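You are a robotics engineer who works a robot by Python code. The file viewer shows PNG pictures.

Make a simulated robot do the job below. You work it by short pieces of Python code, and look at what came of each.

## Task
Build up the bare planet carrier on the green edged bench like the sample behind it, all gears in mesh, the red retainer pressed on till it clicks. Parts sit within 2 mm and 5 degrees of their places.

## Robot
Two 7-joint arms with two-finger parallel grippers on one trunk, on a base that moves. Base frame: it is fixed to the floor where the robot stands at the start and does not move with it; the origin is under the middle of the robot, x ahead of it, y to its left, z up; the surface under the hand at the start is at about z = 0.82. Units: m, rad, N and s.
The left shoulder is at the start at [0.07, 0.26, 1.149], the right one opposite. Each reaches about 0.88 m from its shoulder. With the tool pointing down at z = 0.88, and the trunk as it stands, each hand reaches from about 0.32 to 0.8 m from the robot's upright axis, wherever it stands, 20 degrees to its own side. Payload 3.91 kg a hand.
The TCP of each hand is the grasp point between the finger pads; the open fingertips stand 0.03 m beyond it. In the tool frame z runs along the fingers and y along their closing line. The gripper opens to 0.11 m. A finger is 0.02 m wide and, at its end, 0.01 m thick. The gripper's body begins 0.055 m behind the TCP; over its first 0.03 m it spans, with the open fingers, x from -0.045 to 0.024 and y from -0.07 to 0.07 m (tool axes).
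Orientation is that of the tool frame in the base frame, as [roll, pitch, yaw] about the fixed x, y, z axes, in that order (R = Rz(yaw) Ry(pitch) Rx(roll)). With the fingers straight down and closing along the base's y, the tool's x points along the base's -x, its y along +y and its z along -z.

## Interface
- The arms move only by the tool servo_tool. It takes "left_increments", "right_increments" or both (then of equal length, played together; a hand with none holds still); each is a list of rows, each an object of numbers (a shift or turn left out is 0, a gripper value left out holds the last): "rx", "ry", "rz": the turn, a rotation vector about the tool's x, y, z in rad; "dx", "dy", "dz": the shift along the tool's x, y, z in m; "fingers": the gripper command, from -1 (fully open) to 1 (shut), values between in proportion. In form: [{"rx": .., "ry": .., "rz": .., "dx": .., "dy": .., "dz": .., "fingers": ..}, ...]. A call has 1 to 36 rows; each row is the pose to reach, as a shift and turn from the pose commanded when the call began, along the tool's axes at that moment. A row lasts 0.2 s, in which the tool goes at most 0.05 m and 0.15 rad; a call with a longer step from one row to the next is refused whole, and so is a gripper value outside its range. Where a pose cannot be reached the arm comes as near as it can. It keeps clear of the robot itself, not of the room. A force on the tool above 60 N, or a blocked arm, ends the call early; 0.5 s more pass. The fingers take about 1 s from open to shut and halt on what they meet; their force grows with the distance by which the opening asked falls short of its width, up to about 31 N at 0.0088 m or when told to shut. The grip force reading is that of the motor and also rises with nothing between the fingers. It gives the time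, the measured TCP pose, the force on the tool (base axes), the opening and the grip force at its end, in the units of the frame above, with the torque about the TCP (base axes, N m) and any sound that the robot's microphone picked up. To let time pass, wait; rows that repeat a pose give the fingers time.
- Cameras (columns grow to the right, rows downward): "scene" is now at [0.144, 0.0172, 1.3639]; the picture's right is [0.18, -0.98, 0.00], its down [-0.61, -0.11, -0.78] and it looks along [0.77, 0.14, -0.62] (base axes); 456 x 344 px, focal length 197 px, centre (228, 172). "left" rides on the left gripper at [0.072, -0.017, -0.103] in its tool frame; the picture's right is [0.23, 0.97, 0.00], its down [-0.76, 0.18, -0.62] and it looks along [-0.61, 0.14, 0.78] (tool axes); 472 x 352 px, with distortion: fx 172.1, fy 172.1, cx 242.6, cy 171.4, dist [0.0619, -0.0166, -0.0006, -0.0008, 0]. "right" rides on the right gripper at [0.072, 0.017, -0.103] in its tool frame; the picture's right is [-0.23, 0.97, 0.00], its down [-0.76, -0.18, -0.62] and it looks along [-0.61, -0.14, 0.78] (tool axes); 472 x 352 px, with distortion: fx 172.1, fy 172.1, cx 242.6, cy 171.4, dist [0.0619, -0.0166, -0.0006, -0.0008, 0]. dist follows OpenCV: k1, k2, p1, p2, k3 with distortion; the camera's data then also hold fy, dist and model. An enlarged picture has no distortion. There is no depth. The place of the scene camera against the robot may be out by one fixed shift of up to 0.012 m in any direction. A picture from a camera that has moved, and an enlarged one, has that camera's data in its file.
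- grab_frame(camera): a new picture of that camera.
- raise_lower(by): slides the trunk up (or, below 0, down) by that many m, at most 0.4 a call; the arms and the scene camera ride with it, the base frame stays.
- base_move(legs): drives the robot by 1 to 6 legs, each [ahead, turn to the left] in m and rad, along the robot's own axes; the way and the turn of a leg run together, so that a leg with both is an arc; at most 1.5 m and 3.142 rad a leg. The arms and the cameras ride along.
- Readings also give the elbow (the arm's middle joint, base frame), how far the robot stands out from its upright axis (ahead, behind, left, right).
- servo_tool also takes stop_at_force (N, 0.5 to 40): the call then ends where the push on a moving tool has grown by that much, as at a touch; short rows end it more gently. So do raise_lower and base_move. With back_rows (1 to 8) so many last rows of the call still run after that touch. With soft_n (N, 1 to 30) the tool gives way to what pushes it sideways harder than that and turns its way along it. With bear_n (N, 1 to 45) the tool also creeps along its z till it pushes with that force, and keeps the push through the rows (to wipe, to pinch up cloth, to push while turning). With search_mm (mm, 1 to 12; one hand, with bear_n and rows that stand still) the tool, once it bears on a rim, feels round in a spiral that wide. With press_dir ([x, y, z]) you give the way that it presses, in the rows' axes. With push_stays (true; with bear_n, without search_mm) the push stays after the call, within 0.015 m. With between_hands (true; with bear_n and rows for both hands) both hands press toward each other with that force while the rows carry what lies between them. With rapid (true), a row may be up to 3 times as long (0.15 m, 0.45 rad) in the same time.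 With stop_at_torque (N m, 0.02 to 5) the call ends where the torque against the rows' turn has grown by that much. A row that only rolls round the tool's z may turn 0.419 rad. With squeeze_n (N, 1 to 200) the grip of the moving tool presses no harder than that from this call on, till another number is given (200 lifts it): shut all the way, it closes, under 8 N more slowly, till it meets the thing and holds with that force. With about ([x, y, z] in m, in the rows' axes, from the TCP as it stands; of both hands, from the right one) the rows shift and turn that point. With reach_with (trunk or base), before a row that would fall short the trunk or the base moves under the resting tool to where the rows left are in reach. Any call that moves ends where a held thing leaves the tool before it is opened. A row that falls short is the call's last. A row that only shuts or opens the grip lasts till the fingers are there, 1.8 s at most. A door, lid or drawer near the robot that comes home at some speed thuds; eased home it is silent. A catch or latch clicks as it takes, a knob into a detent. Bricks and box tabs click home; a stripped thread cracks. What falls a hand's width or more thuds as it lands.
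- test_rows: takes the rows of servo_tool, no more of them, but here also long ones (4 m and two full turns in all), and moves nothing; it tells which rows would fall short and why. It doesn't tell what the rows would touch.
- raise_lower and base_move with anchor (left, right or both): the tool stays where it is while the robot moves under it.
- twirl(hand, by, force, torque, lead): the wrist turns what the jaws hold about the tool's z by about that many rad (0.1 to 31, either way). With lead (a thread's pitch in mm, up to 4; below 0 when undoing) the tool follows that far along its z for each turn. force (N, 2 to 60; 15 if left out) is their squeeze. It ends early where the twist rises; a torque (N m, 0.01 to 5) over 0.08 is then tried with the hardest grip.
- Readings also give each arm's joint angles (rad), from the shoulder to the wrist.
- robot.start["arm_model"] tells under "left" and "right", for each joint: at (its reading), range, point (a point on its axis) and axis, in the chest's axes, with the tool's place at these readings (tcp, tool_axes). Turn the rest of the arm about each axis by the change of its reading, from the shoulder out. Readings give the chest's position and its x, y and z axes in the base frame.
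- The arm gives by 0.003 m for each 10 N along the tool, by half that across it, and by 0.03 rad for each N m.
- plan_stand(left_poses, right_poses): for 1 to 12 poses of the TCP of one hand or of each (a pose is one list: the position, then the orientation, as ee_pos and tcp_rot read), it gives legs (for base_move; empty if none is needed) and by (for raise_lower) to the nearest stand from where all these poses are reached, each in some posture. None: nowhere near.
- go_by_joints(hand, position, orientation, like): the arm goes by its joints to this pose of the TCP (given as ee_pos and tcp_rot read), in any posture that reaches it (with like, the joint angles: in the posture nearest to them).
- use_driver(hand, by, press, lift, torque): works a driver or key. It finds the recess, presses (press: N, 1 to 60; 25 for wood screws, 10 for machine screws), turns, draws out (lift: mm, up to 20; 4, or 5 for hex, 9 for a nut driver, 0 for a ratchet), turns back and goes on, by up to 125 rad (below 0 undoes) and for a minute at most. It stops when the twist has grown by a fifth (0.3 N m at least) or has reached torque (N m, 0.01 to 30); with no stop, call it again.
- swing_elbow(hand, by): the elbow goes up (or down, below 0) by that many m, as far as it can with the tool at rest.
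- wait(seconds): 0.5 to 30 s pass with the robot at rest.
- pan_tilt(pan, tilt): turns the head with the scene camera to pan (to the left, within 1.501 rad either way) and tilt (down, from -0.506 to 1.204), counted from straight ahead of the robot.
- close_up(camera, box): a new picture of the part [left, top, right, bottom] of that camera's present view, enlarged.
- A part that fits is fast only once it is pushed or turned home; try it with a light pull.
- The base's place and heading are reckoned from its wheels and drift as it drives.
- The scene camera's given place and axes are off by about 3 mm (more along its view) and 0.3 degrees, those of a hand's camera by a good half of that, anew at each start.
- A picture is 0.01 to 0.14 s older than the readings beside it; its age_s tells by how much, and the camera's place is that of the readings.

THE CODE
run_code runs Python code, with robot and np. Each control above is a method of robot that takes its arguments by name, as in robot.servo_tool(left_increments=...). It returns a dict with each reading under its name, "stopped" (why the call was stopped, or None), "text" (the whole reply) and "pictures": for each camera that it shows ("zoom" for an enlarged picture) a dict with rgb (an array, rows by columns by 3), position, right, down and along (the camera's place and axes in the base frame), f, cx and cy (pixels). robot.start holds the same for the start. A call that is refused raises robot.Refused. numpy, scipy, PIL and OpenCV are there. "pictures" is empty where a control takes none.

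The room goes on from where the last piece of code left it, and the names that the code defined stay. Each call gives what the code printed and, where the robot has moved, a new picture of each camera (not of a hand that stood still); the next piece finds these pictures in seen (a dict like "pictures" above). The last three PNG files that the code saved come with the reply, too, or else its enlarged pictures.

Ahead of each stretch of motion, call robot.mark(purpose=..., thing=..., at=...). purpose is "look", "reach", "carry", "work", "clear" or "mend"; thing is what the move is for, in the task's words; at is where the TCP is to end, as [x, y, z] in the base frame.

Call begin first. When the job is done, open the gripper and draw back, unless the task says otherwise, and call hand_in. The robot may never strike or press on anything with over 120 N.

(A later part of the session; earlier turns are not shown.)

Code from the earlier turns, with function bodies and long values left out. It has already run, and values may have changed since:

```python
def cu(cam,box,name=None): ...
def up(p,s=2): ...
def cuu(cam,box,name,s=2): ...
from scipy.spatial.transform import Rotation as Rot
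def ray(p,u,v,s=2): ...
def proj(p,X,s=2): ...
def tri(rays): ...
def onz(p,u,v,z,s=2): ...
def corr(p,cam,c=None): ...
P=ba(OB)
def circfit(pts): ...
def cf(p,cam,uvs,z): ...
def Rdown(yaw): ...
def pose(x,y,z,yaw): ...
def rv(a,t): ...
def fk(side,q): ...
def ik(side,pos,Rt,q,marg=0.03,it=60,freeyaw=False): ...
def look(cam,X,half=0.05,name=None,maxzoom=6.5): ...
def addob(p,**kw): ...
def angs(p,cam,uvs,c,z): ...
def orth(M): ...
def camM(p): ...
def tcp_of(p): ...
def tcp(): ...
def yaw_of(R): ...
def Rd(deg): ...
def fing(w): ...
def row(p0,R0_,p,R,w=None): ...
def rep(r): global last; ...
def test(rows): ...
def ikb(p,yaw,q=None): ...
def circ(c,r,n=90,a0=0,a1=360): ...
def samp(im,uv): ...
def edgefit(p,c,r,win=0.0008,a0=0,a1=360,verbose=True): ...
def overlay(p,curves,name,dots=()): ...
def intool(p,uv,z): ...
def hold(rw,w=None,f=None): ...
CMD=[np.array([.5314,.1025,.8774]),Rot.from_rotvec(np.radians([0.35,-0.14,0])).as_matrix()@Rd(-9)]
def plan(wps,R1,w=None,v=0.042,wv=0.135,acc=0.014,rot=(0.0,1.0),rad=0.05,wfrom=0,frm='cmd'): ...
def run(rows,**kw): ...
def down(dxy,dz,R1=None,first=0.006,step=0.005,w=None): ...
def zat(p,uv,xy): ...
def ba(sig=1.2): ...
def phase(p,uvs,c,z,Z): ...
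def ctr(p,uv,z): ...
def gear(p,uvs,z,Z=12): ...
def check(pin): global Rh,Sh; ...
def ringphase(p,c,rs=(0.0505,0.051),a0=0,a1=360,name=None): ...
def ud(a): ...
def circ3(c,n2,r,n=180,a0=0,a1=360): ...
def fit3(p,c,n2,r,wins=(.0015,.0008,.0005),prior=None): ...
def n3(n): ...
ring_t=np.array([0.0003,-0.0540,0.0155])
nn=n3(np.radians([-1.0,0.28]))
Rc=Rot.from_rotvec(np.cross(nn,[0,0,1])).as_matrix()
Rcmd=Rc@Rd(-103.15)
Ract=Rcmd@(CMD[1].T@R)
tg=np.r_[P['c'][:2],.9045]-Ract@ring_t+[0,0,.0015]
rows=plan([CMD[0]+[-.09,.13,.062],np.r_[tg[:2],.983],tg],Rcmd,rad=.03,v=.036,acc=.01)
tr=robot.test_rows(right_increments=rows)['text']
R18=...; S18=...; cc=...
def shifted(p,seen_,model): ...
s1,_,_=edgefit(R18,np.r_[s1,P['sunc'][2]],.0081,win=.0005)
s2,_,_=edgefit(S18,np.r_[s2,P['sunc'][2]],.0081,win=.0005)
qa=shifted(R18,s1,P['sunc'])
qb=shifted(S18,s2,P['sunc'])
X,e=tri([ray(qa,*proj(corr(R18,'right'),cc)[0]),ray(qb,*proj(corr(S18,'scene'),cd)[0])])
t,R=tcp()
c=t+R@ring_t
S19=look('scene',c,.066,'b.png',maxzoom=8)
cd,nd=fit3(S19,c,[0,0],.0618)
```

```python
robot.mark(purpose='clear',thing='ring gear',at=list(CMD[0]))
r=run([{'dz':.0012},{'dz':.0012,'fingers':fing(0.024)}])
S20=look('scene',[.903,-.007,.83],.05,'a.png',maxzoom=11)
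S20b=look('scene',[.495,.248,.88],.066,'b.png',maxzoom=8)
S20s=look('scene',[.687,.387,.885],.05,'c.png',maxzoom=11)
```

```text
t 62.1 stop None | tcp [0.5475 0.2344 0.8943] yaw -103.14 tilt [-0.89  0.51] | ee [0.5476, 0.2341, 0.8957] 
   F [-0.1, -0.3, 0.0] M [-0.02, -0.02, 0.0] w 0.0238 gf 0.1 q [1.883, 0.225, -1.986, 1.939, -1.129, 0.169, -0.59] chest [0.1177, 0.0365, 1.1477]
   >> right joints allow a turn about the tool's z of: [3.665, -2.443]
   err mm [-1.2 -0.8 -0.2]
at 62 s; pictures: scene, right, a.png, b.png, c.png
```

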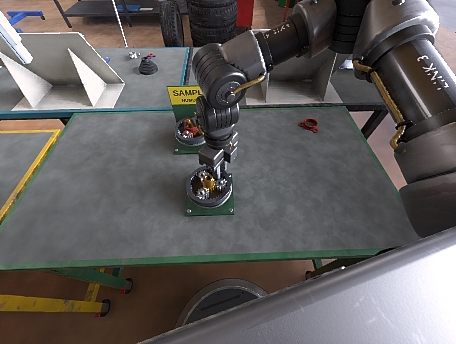

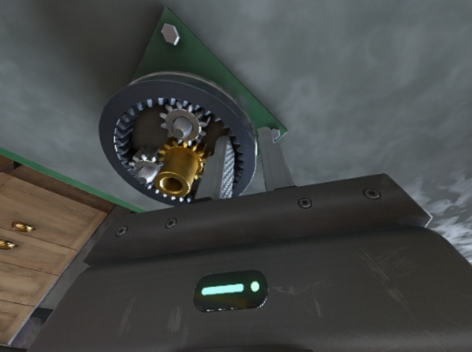

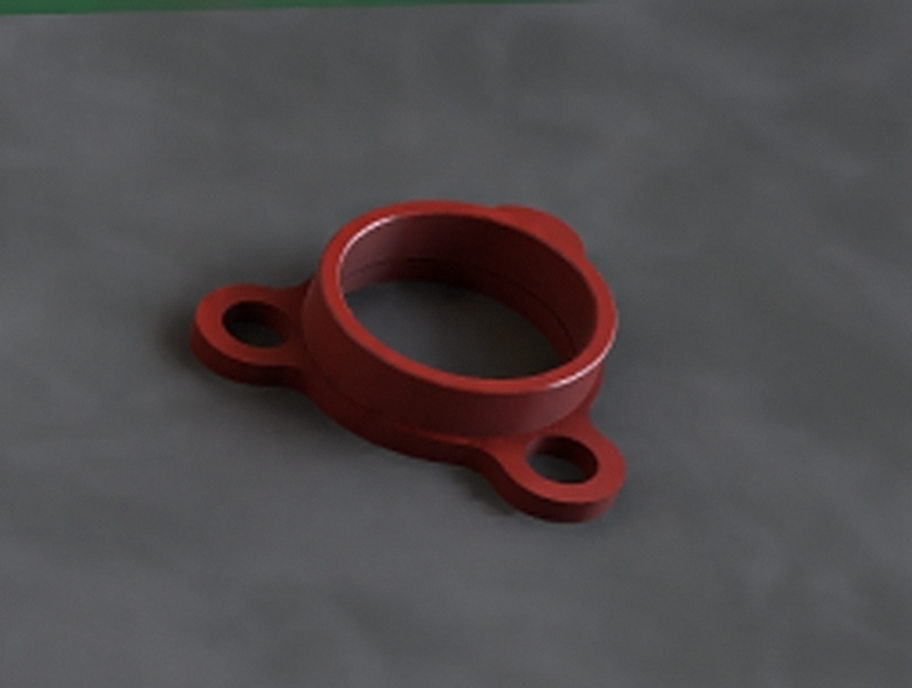

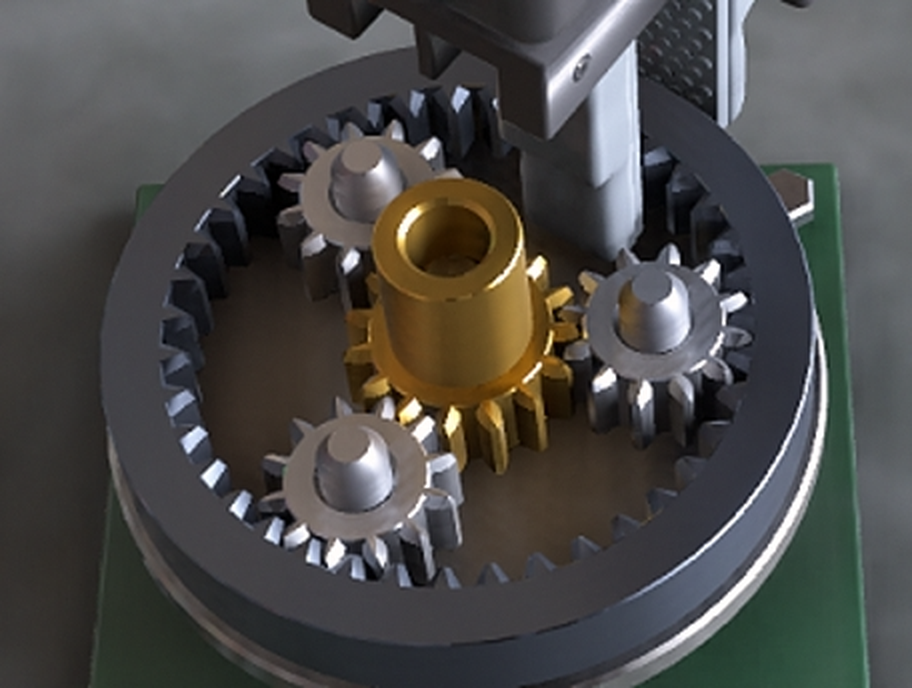

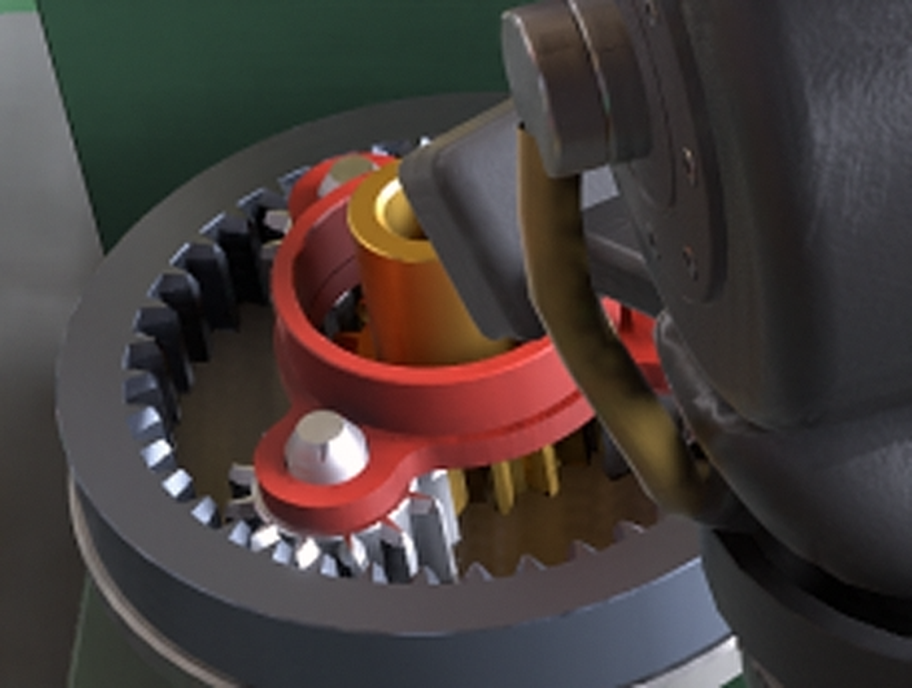

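```python
ZT=.823
b=ctr(S20,(568,522),ZT); print('plate top',zat(S20,(573,503),b))
zp=ZT+.005
h1,h2=ctr(S20,(255,323),zp),ctr(S20,(562,460),zp); dd=h2-h1
cen=(h1+h2)/2+np.cross([0,0,1],dd)/(2*3**.5); print(h1,h2,np.linalg.norm(dd)/3**.5,cen,[np.degrees(np.arctan2(*(h-cen)[1::-1])) for h in(h1,h2)])
pts=[(319,270),(430,200),(617,318),(505,391),(360,213),(585,373)]
for z in(.836,.838,.840): cf(S20,'scene',pts,z)
print('sample',P['ssun'])
for z in(.894,.896,.898): cf(S20s,'scene',[(273,280),(440,386),(540,358),(310,350),(310,205)],z)
cR,_,_=edgefit(S20,np.r_[cen[:2],.838],.026)
overlay(S20,[circ(np.r_[cen[:2],z],.026) for z in(ZT,zp,.838)]+[circ(h,r) for h in(h1,h2) for r in(.0062,.011)],'a.png')
```

```text
plate top [ 0.8677 -0.031   0.8272]
[0.8963 0.0277 0.828 ] [ 0.8773 -0.0281  0.828 ] 0.034020937849082555 [ 0.9029 -0.0057  0.828 ] [np.float64(101.20566448602771), np.float64(-138.79433551397236)]
[ 0.9066 -0.0063] 26.07 [-0.  -0.3 -0.  -0.2  0.3  0.3]
[ 0.9039 -0.0059] 25.97 [-0.  -0.3 -0.  -0.2  0.3  0.3]
[ 0.9013 -0.0055] 25.86 [-0.  -0.3 -0.  -0.2  0.3  0.3]
sample [0.687  0.3869 0.9089]
[0.6906 0.3891] 26.73 [-0.2  0.3 -0.2 -0.1  0.2]
[0.6886 0.3878] 26.61 [-0.2  0.3 -0.2 -0.1  0.2]
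[0.6865 0.3865] 26.5 [-0.2  0.3 -0.2 -0.1  0.2]
circle [ 0.9035 -0.0061  0.838 ] r 25.89 n 103 med 0.12 uv [467.9 295.3]
at 62 s; pictures: a.png
```

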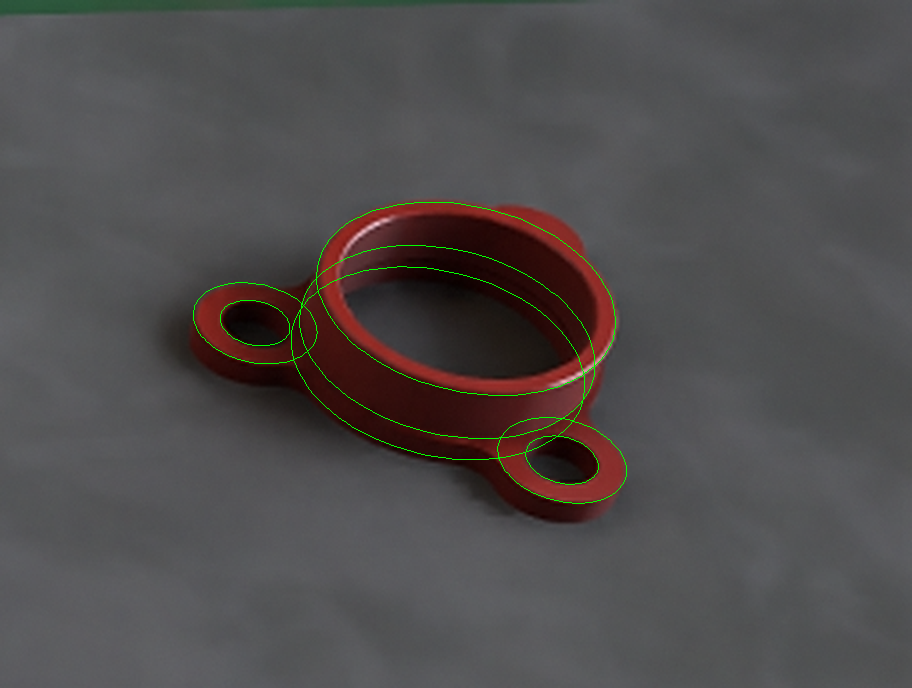

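```python
x,y=.9025,-.005
robot.mark(purpose='reach',thing='red retainer',at=[x,y,.860])
rows=plan([np.r_[CMD[0][:2],.975],[x,y,.945],[x,y,.884]],-78.8,rot=(.15,.95),rad=.04,w=0.07,wfrom=6)
tr=robot.test_rows(right_increments=rows)['text']; print(tr)
if 'every row' in tr:
    r=run(rows)
    R21=look('right',[.903,-.006,.83],.05,'a.png')
    S21=look('scene',[.495,.248,.88],.066,'b.png',maxzoom=8)
```

```text
every row is in reach
t 65.8 stop None | tcp [ 0.9024 -0.0047  0.8829] yaw -78.71 tilt [0.07 0.07] | ee [0.9021, -0.0055, 0.8834] 
   F [-0.1, 0.7, -0.3] M [-0.03, 0.03, -0.03] w 0.0698 gf 0.0 q [1.834, 0.696, -2.274, 1.045, -1.196, 0.436, -2.344] chest [0.1188, 0.0374, 1.1476]
   >> right joints allow a turn about the tool's z of: [5.411, -0.698]
   err mm [-0.1  0.3 -1.1]
at 66 s; pictures: scene, right, a.png, b.png
```

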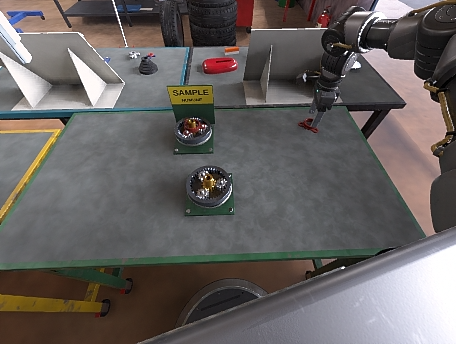

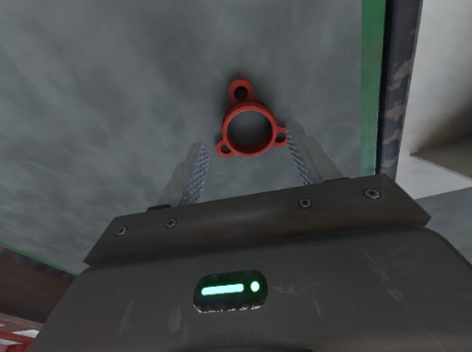

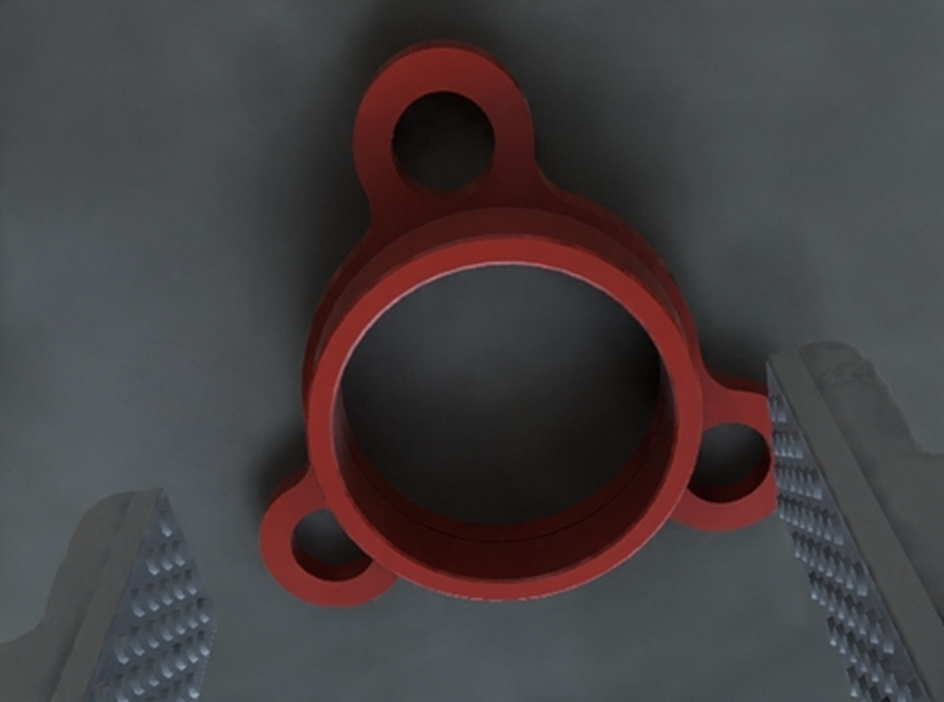

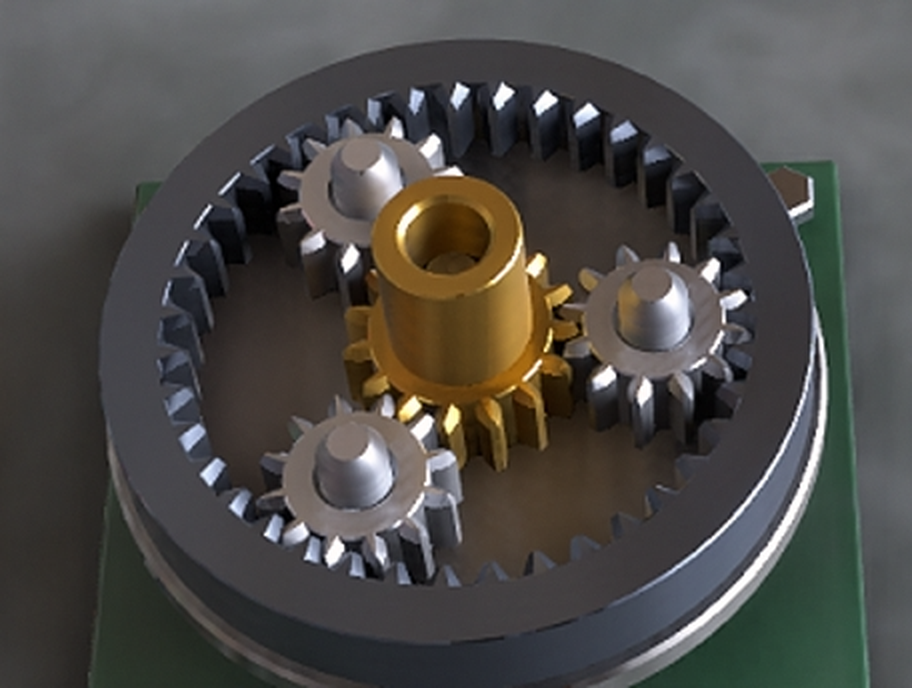

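```python
def holes(p,lst,z,R0_=0.0338):
    H=[]
    for pts in lst:
        c,r,_=circfit([ctr(p,uv,z) for uv in pts]); H.append(c); print('  hole',c,round(r*1000,2))
    H=np.array(H); c=H.mean(0); d=H-c; a=np.degrees(np.arctan2(d[:,1],d[:,0])); print('centre',c,'R',np.linalg.norm(d,axis=1)*1000,a); return np.r_[c,z],a
cen,a=holes(R21,[[(392,145),(496,145),(444,92),(444,198)],[(291,545),(310,511),(332,581),(368,566)],[(732,422),(771,455),(722,503),(692,490),(703,432)]],.8275)
for z in (.8375,.839): cf(R21,'right',[(307,425),(702,405),(505,235),(500,601)],z)
print(tcp()[0])
```

```text
hole [0.9004 0.0276] 6.15
  hole [ 0.8818 -0.0274] 6.33
  hole [ 0.9388 -0.0161] 6.25
centre [ 0.907  -0.0053] R [33.5591 33.5493 33.5595] [ 101.3118 -138.6987  -18.7079]
[ 0.907  -0.0058] 25.8 [-0.1 -0.1  0.1  0.1]
[ 0.907  -0.0051] 25.54 [-0.1 -0.1  0.1  0.1]
[ 0.9024 -0.0047  0.8829]
at 66 s; pictures: none, as the robot has not moved
```

```python
rows=plan([[.9066,-.0049,.8592]],-78.75); rows.append(hold(rows[-1],f=1))
r=run(rows)
R22=look('right',[.906,-.004,.83],.05,'a.png')
S22=look('scene',[.903,-.007,.83],.05,'b.png',maxzoom=11)
```

```text
t 67.7 stop None | tcp [ 0.9064 -0.0064  0.8576] yaw -78.68 tilt [0.02 0.09] | ee [0.9071, -0.0056, 0.8566] 
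   F [0.6, 0.4, 0.6] M [-0.07, -0.03, 0.0] w 0.0509 gf 31.5 q [1.775, 0.679, -2.279, 0.99, -1.154, 0.445, -2.354] chest [0.1188, 0.0373, 1.1476]
   >> right joints allow a turn about the tool's z of: [5.585, -0.698]
   err mm [-0.2 -1.5 -1.6]
at 68 s; pictures: scene, right, a.png, b.png
```

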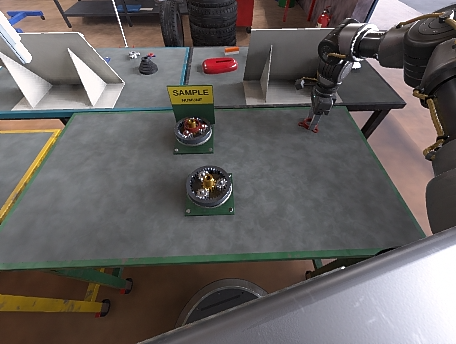

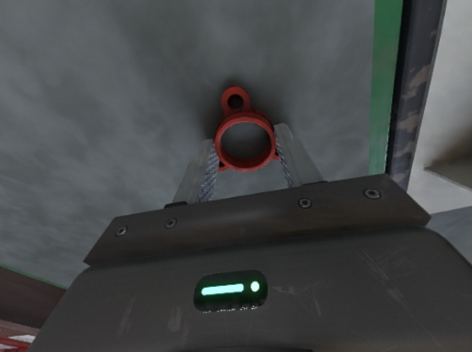

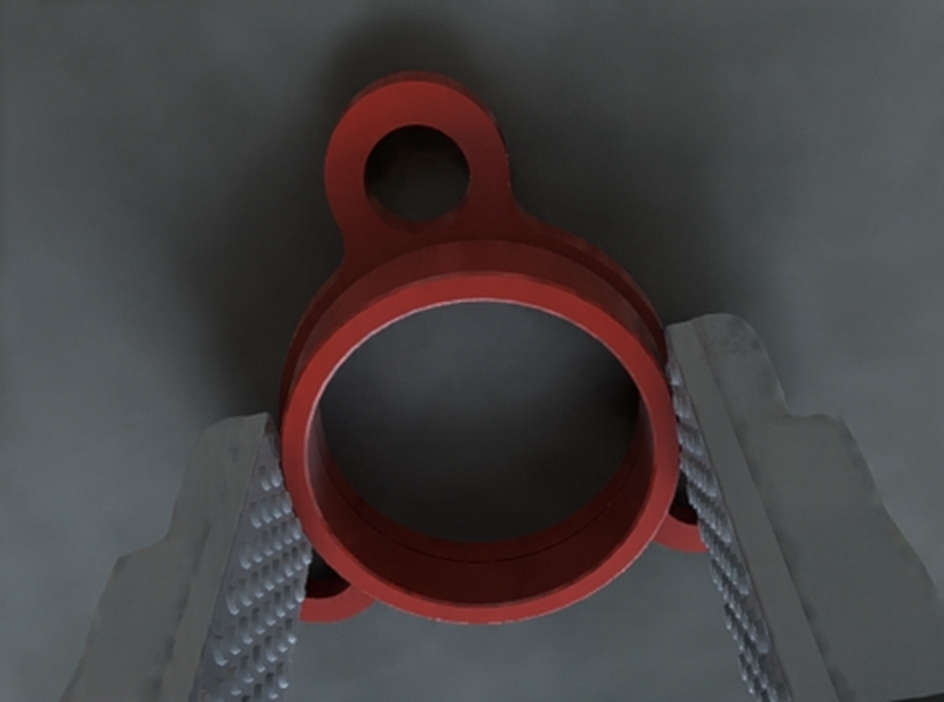

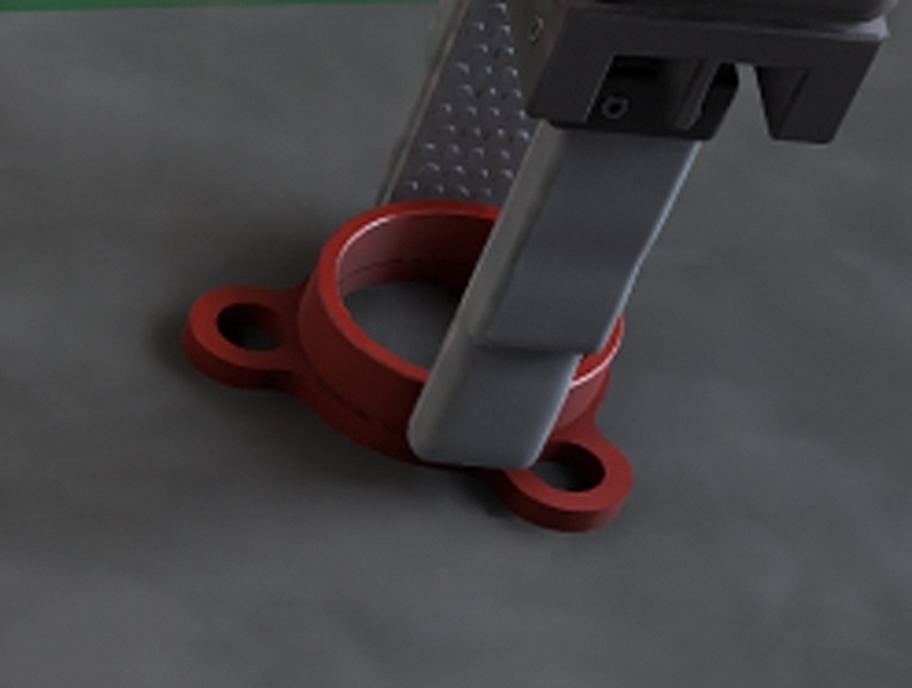

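```python
t,R=tcp_of(R22)
hA,rA=cf(R22,'right',[(364,180),(470,180),(417,125),(417,232)],.8266)
cC,rC=cf(R22,'right',[(282,450),(679,440),(480,271),(485,624)],.8375)
hA_t=R.T@(np.r_[hA,.8266]-t); col_t=R.T@(np.r_[cC,.8375]-t); print(hA_t,col_t,np.linalg.norm(hA-cC),np.degrees(np.arctan2(*(hA-cC)[::-1]))-180-yaw_of(R))
off=np.degrees(np.arctan2(*(hA-cC)[::-1]))-180-yaw_of(R)
assert abs(off)<2
yw=-128.6-off
tg=np.r_[P['c'][:2]-(Rd(yw)@col_t)[:2]+[-.0005,0],.934]
robot.mark(purpose='carry',thing='red retainer',at=[tg[0],tg[1],.917])
rows=plan([np.r_[CMD[0][:2],.945],np.r_[tg[:2],.985],tg],yw,rot=(.08,.88),rad=.035)
tr=robot.test_rows(right_increments=rows)['text']; print(tr)
if 'every row' in tr:
    r=run(rows)
    R23=look('right',[.498,.252,.895],.052,'a.png')
    S23=look('scene',[.495,.248,.895],.05,'b.png',maxzoom=8)
```

```text
[0.9001 0.026 ] 6.21 [ 0.1  0.1 -0.1 -0.1]
[ 0.9067 -0.0068] 25.62 [-0.2 -0.2  0.2  0.2]
[0.033  0.0002 0.031 ] [-0.0005  0.0002  0.0201] 0.033531550903281554 -0.001976938609900003
every row is in reach
t 71.8 stop None | tcp [0.4934 0.2456 0.9346] yaw -128.31 tilt [-0.04  0.09] | ee [0.4937, 0.2458, 0.9356] 
   F [0.1, -0.3, -0.6] M [-0.02, 0.01, -0.01] w 0.0509 gf 31.0 q [1.943, 0.133, -1.868, 2.018, -1.19, 0.227, 0.035] chest [0.1175, 0.0385, 1.1476]
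   >> right joints allow a turn about the tool's z of: [2.967, -3.142]
   err mm [-0.6 -2.4  0.6]
at 72 s; pictures: scene, right, a.png, b.png
```

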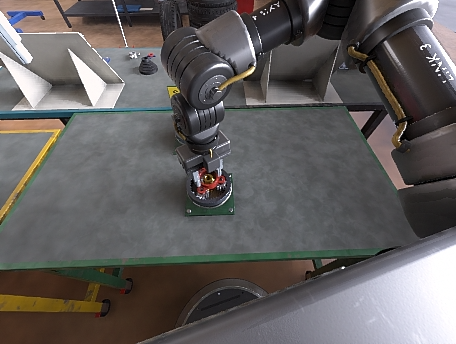

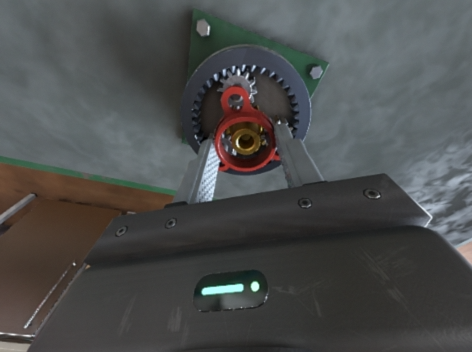

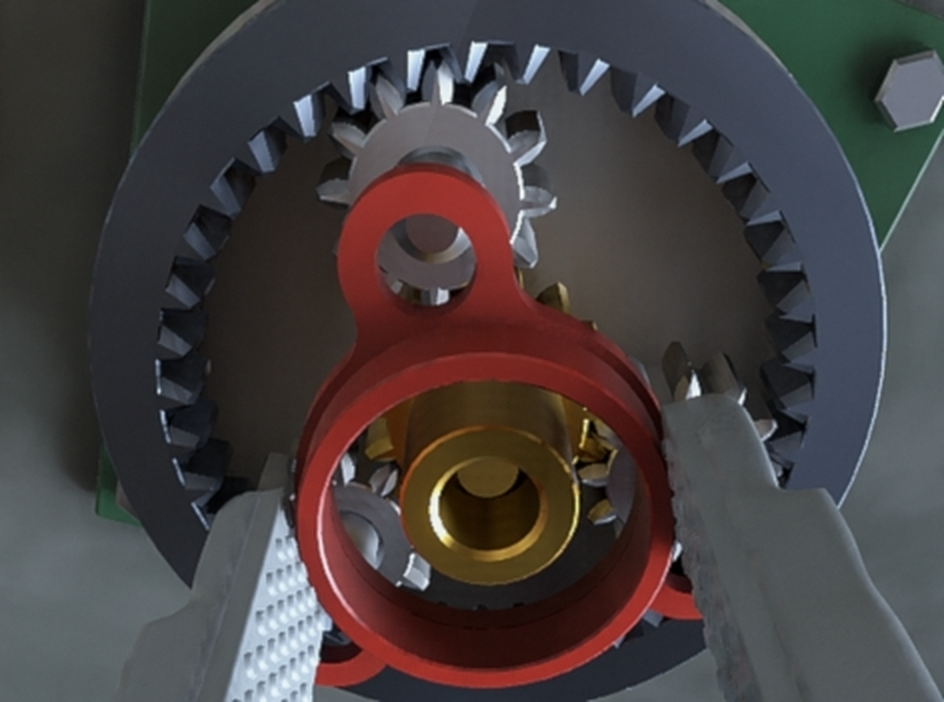

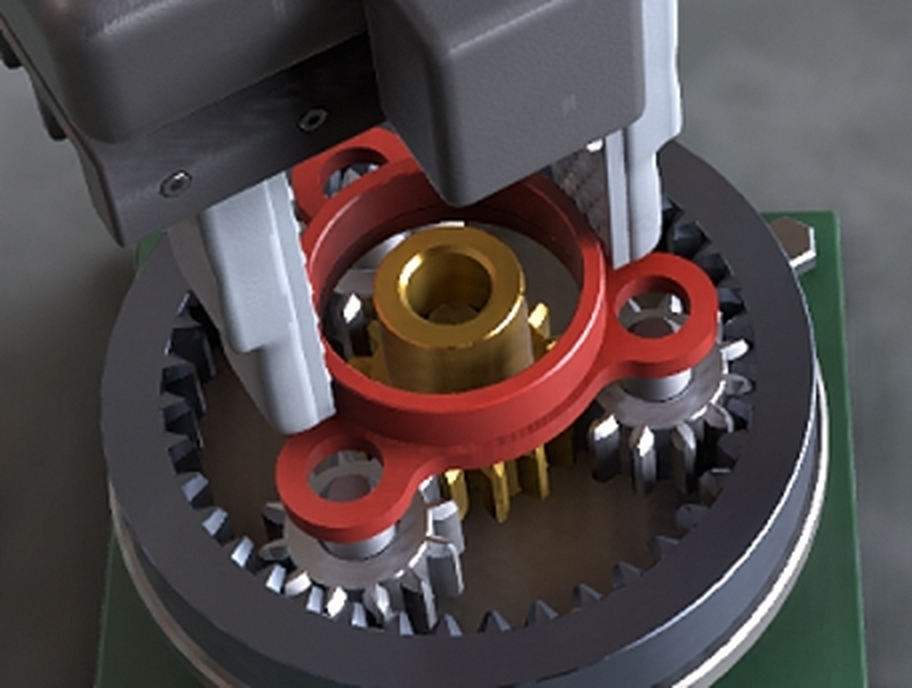

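```python
t,R=tcp_of(R23); zh=t[2]-.031; zc=t[2]-.0201; print(zh,zc)
hA,_=cf(R23,'right',[(374,264),(477,264),(426,213),(425,316)],zh)
cC,_=cf(R23,'right',[(295,520),(674,510),(485,352),(490,687)],zc)
su,_=cf(R23,'right',[(401,507),(581,503),(491,425),(491,585)],P['sunc'][2]-.0003)
pf=ctr(R23,(432,228),P['far'][2]); print('hand: pin-hole',(pf[:2]-hA)*1000,'sun-collar',(su-cC)*1000, 'pin seen-model',(pf-P['far'])*1000,(su-P['sunc'][:2])*1000)
for k,uv,uvp in (('near',(344,469),(348,490)),('right',(653,308),(654,331)),('far',(355,173),None)):
    print('scene',k,(P[k]-ctr(S23,uv,zh))[:2]*1000, (P[k]-ctr(S23,uvp,P[k][2]))[:2]*1000 if uvp else '')
su2,_=cf(S23,'scene',[(373,286),(526,286),(449,225),(452,348)],P['sunc'][2]-.0003)
```

```text
0.9035721074442584 0.9144721074442584
[0.5141 0.2715] 6.32 [ 0.1  0.1 -0.1 -0.1]
[0.4933 0.2453] 25.68 [-0.1 -0.1  0.1  0.1]
[0.4948 0.2453] 12.52 [-0. -0.  0.  0.]
hand: pin-hole [1.3127 0.4278] sun-collar [ 1.5143 -0.0107] pin seen-model [-0.0388 -1.9932  0.    ] [ 0.5467 -1.8765]
scene near [2.2841 1.3611] [-0.1985 -0.4369]
scene right [2.3216 1.2988] [-0.507   0.0278]
scene far [1.6545 0.5596] 
[0.4944 0.2471] 12.6 [ 0.2  0.2 -0.2 -0.2]
at 72 s; pictures: none, as the robot has not moved
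```

```python
r=run(down([.0015,.0005],0.0175,first=0.003,step=.003),stop_at_force=10)
R24=look('right',[.498,.252,.89],.052,'a.png')
S24=look('scene',[.495,.248,.89],.05,'b.png',maxzoom=8)
```

```text
t 73.2 stop None | tcp [0.4939 0.2466 0.9177] yaw -128.45 tilt [0.04 0.15] | ee [0.496, 0.2472, 0.9182] 
   F [0.8, -0.2, 4.1] M [-0.09, -0.01, 0.01] w 0.0509 gf 31.2 q [1.909, 0.127, -1.887, 2.005, -1.185, 0.192, 0.024] chest [0.1176, 0.0383, 1.1476]
   >> right joints allow a turn about the tool's z of: [2.967, -3.142]
   >> heard: snap
   err mm [-1.7 -1.9  1.2]
at 73 s; pictures: scene, right, a.png, b.png
```

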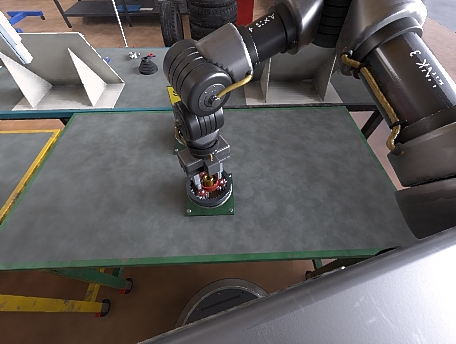

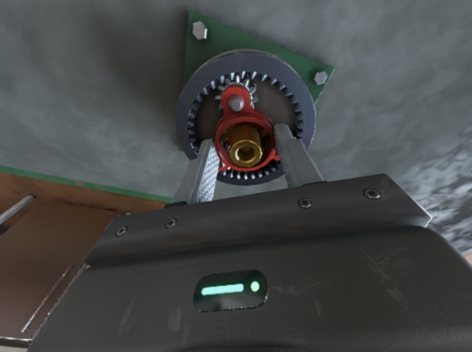

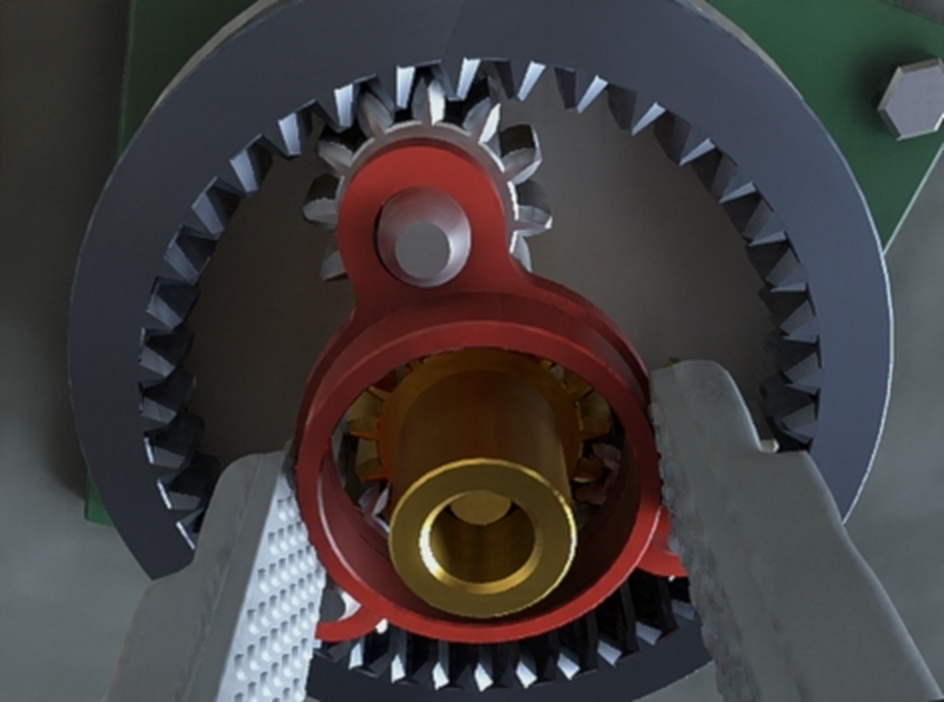

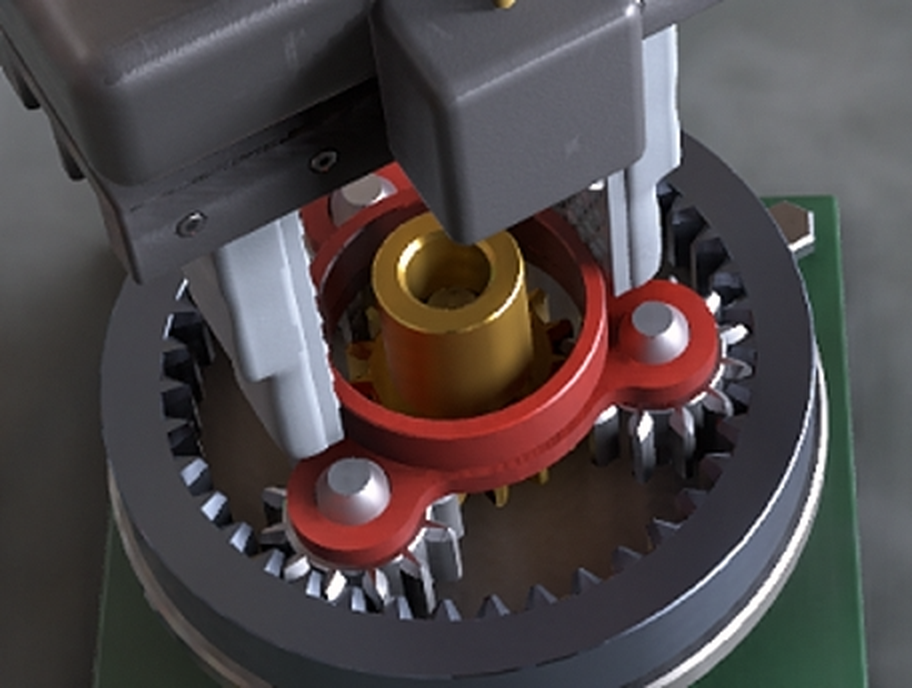

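```python
robot.mark(purpose='work',thing='red retainer',at=list(CMD[0]+[0,0,.003]))
r=run([{'dz':-.0015},{'dz':-.003},{'dz':-.003},{'dz':-.003}])
R25=look('right',[.498,.252,.89],.052,'a.png')
S25=look('scene',[.495,.248,.89],.05,'b.png',maxzoom=8)
```

```text
t 74.1 stop None | tcp [0.4958 0.2469 0.9172] yaw -128.37 tilt [0.1  0.14] | ee [0.4959, 0.2468, 0.9187] 
   F [2.1, 0.4, -5.0] M [-0.02, -0.02, 0.02] w 0.0509 gf 31.0 q [1.909, 0.126, -1.885, 2.009, -1.185, 0.19, 0.028] chest [0.1192, 0.038, 1.1472]
   >> right_mean force: [1.68, 0.34, -5.04]
   >> right joints allow a turn about the tool's z of: [2.967, -3.142]
   err mm [ 0.3 -1.6 -2.3]
at 74 s; pictures: scene, a.png, b.png
```

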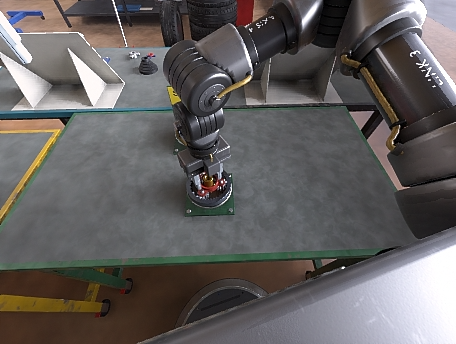

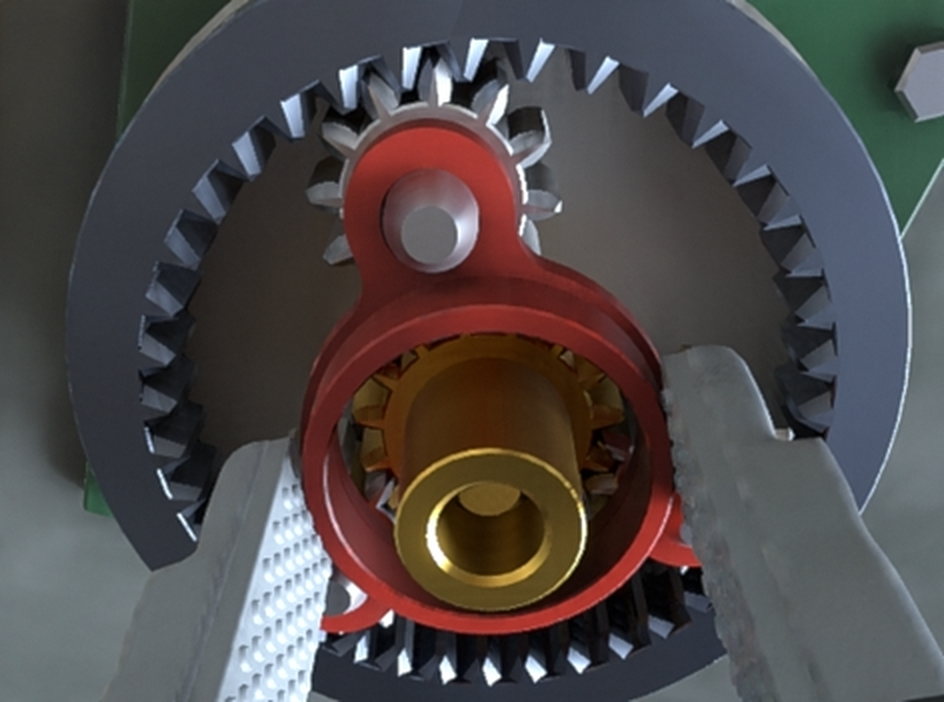

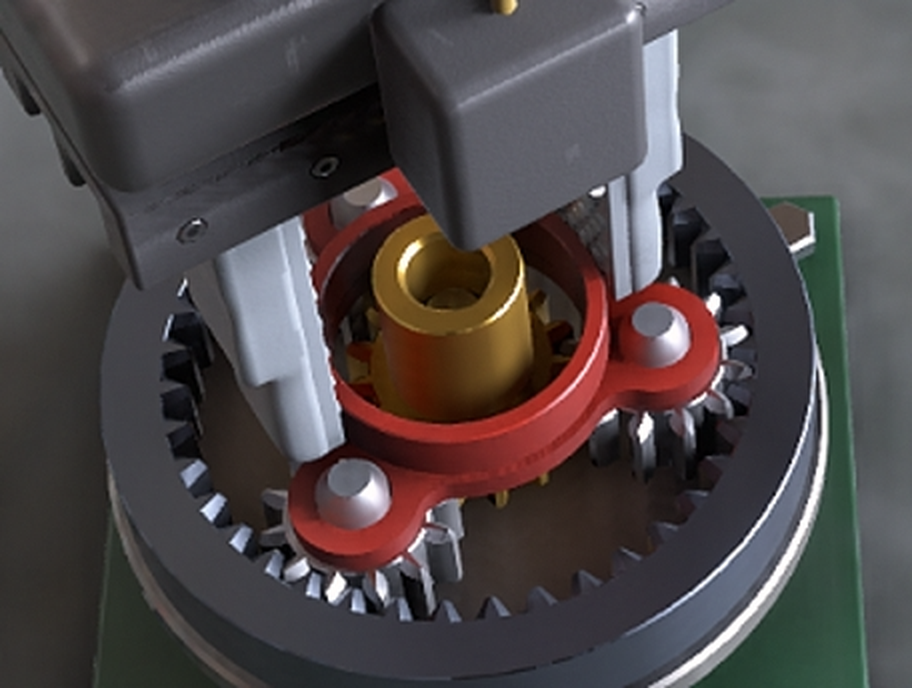

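```python
robot.mark(purpose='clear',thing='red retainer',at=[.58,.11,1.03])
r=run([{'fingers':fing(0.068)}])
rows=plan([np.r_[CMD[0][:2],1.01],[.58,.11,1.03]],CMD[1],rad=.04)
tr=robot.test_rows(right_increments=rows)['text']; print(tr)
if 'every row' in tr:
    r=run(rows)
    S26=look('scene',[.495,.248,.885],.066,'a.png',maxzoom=8)
    S26s=look('scene',[.687,.387,.885],.066,'b.png',maxzoom=10)
    R26=look('right',[.495,.248,.885],.068,'c.png')
```

```text
t 75.5 stop None | tcp [0.4925 0.2478 0.9173] yaw -128.29 tilt [0.   0.18] | ee [0.4931, 0.2473, 0.918] 
   F [0.0, 0.0, 0.2] M [0.02, 0.02, 0.03] w 0.068 gf 0.1 q [1.908, 0.126, -1.885, 2.009, -1.185, 0.188, 0.03] chest [0.1176, 0.0376, 1.1477]
   >> right_mean force: [0.99, 0.12, -0.72]
   >> right joints allow a turn about the tool's z of: [2.967, -3.142]
   err mm [-3.  -0.7 -2.2]
every row is in reach
t 77.8 stop None | tcp [0.5787 0.1089 1.0303] yaw -128.31 tilt [-0.04  0.1 ] | ee [0.5787, 0.1094, 1.0298] 
   F [-0.4, -0.4, 0.2] M [0.03, 0.02, 0.02] w 0.068 gf 0.1 q [2.232, 0.581, -1.915, 2.257, -1.246, 0.442, -0.185] chest [0.1177, 0.0376, 1.1476]
   >> right joints allow a turn about the tool's z of: [3.142, -2.793]
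   err mm [-1.3 -1.1  0.3]
at 78 s; pictures: scene, right, a.png, b.png, c.png
```

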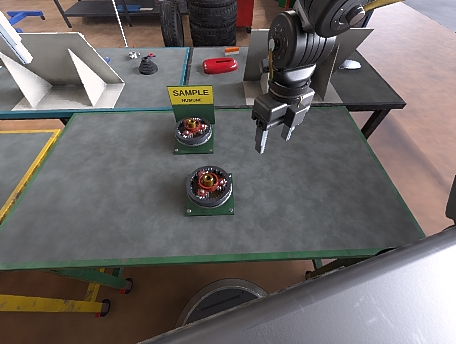

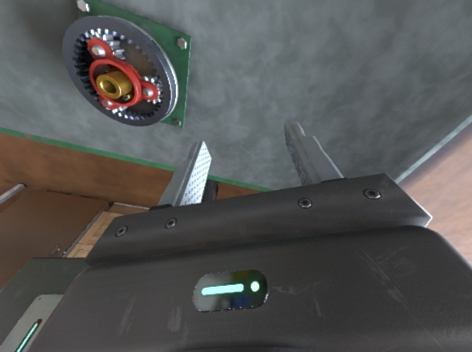

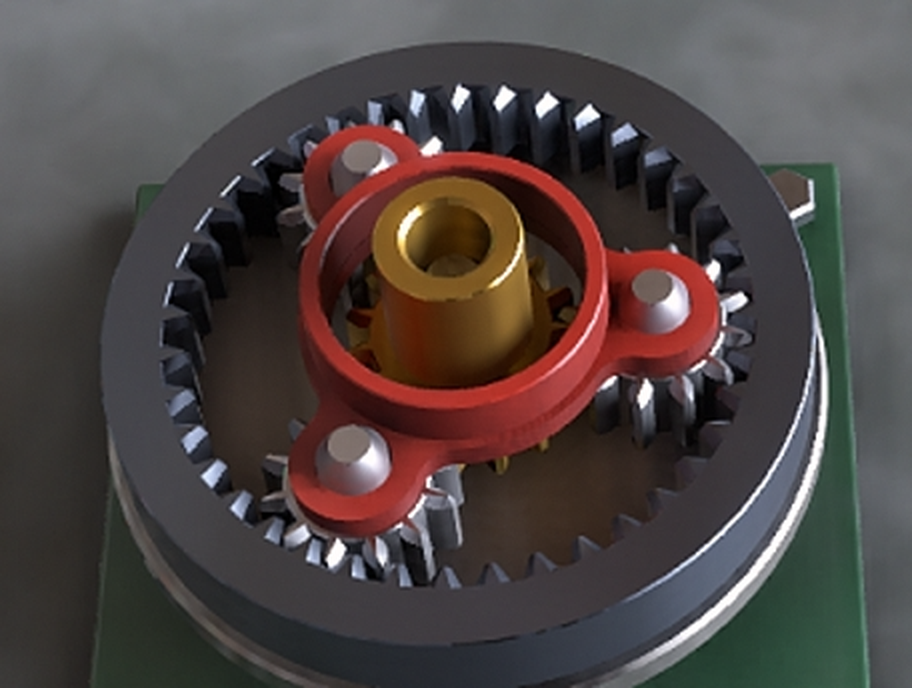

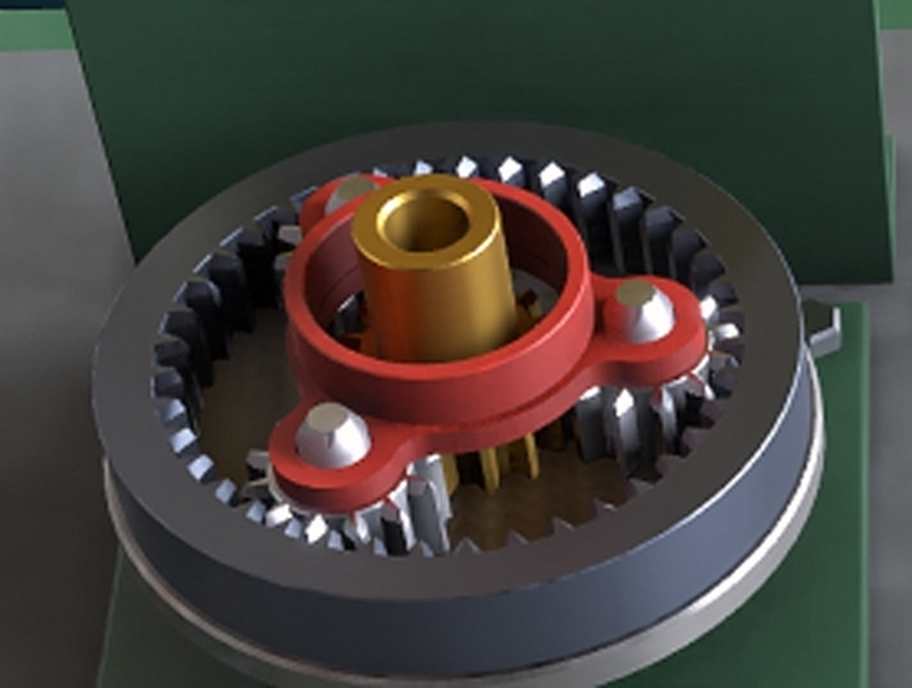

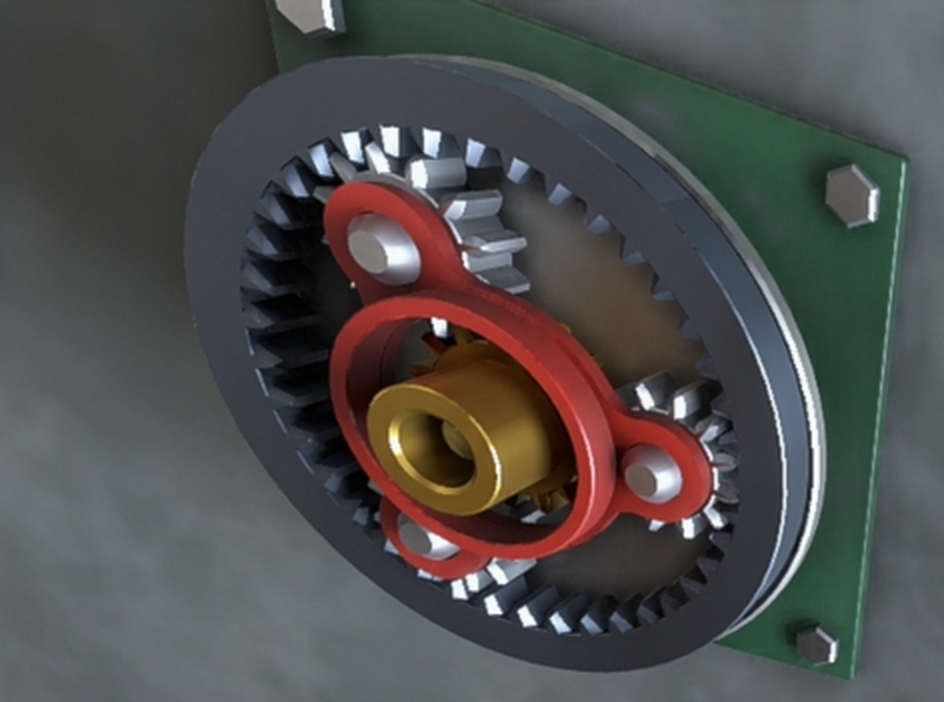

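```python
for nm,p,c in (('built',S26,P['c']),('sample',S26s,P['ssun'])):
    print('==',nm); cur=[]
    for part,z,rad in (('ring',.8808,.0618),('retainer',.8972,.0259),('sun',.9085,.0125)):
        cc,nn=fit3(p,np.r_[c[:2],z],[0,0],rad,wins=(.001,.0006,.0005)); uv=proj(corr(p,'scene'),cc)[0]; X=zat(p,uv,c)
        print('  ',part,'top z %.4f'%X[2],'side offset mm %.2f'%(np.linalg.norm((X-c)[:2])*1000)); cur.append(circ(np.r_[c[:2],z],rad))
    overlay(p,cur,nm+'.png')
```

```text
== built
scene ring [0.4941 0.248  0.8819] tilt [-0.06  0.36] n 171 med 0.09
   ring top z 0.8820 side offset mm 0.64
scene ring [0.4927 0.2467 0.8997] tilt [0.2  1.52] n 164 med 0.15
   retainer top z 0.8971 side offset mm 0.18
scene ring [0.4935 0.2471 0.91  ] tilt [-0.1  3.7] n 164 med 0.10
   sun top z 0.9087 side offset mm 0.17
== sample
scene ring [0.6842 0.386  0.8838] tilt [-0.07  0.46] n 160 med 0.13
   ring top z 0.8814 side offset mm 0.71
scene ring [0.6812 0.3835 0.9029] tilt [ 0.21 -0.03] n 160 med 0.14
   retainer top z 0.8973 side offset mm 0.26
scene ring [0.6802 0.383  0.9152] tilt [ 0.3  -0.03] n 156 med 0.10
   sun top z 0.9089 side offset mm 0.30
at 78 s; pictures: built.png, sample.png
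```

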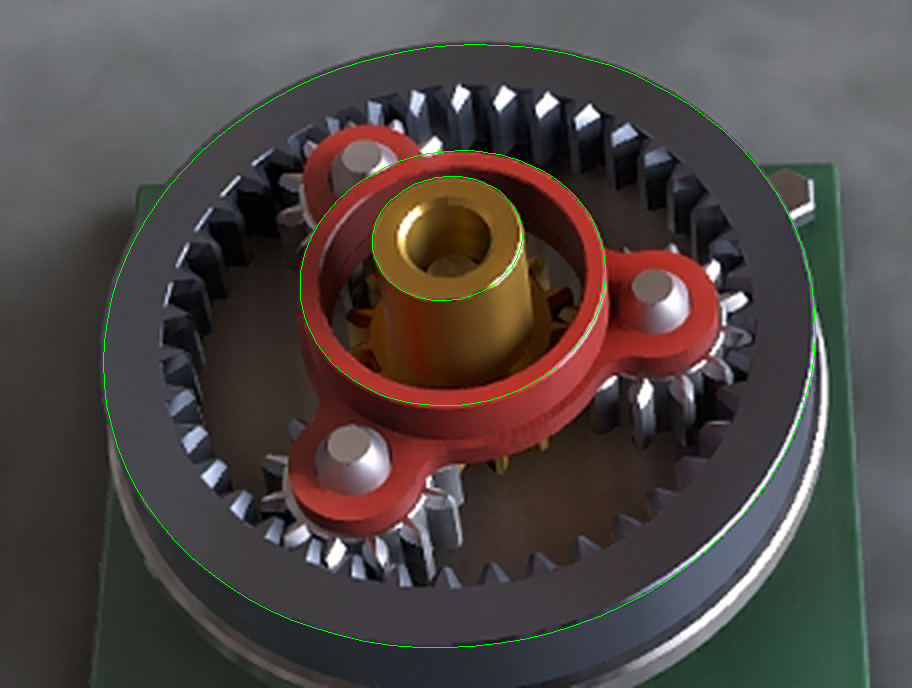

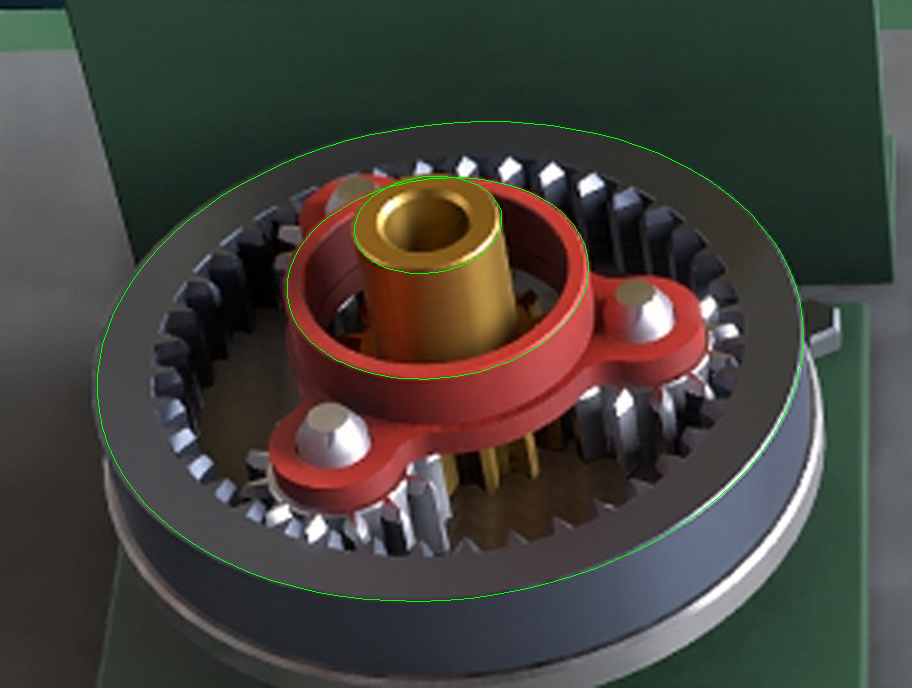

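Request:
hand_in()

```text
Handed in.
```

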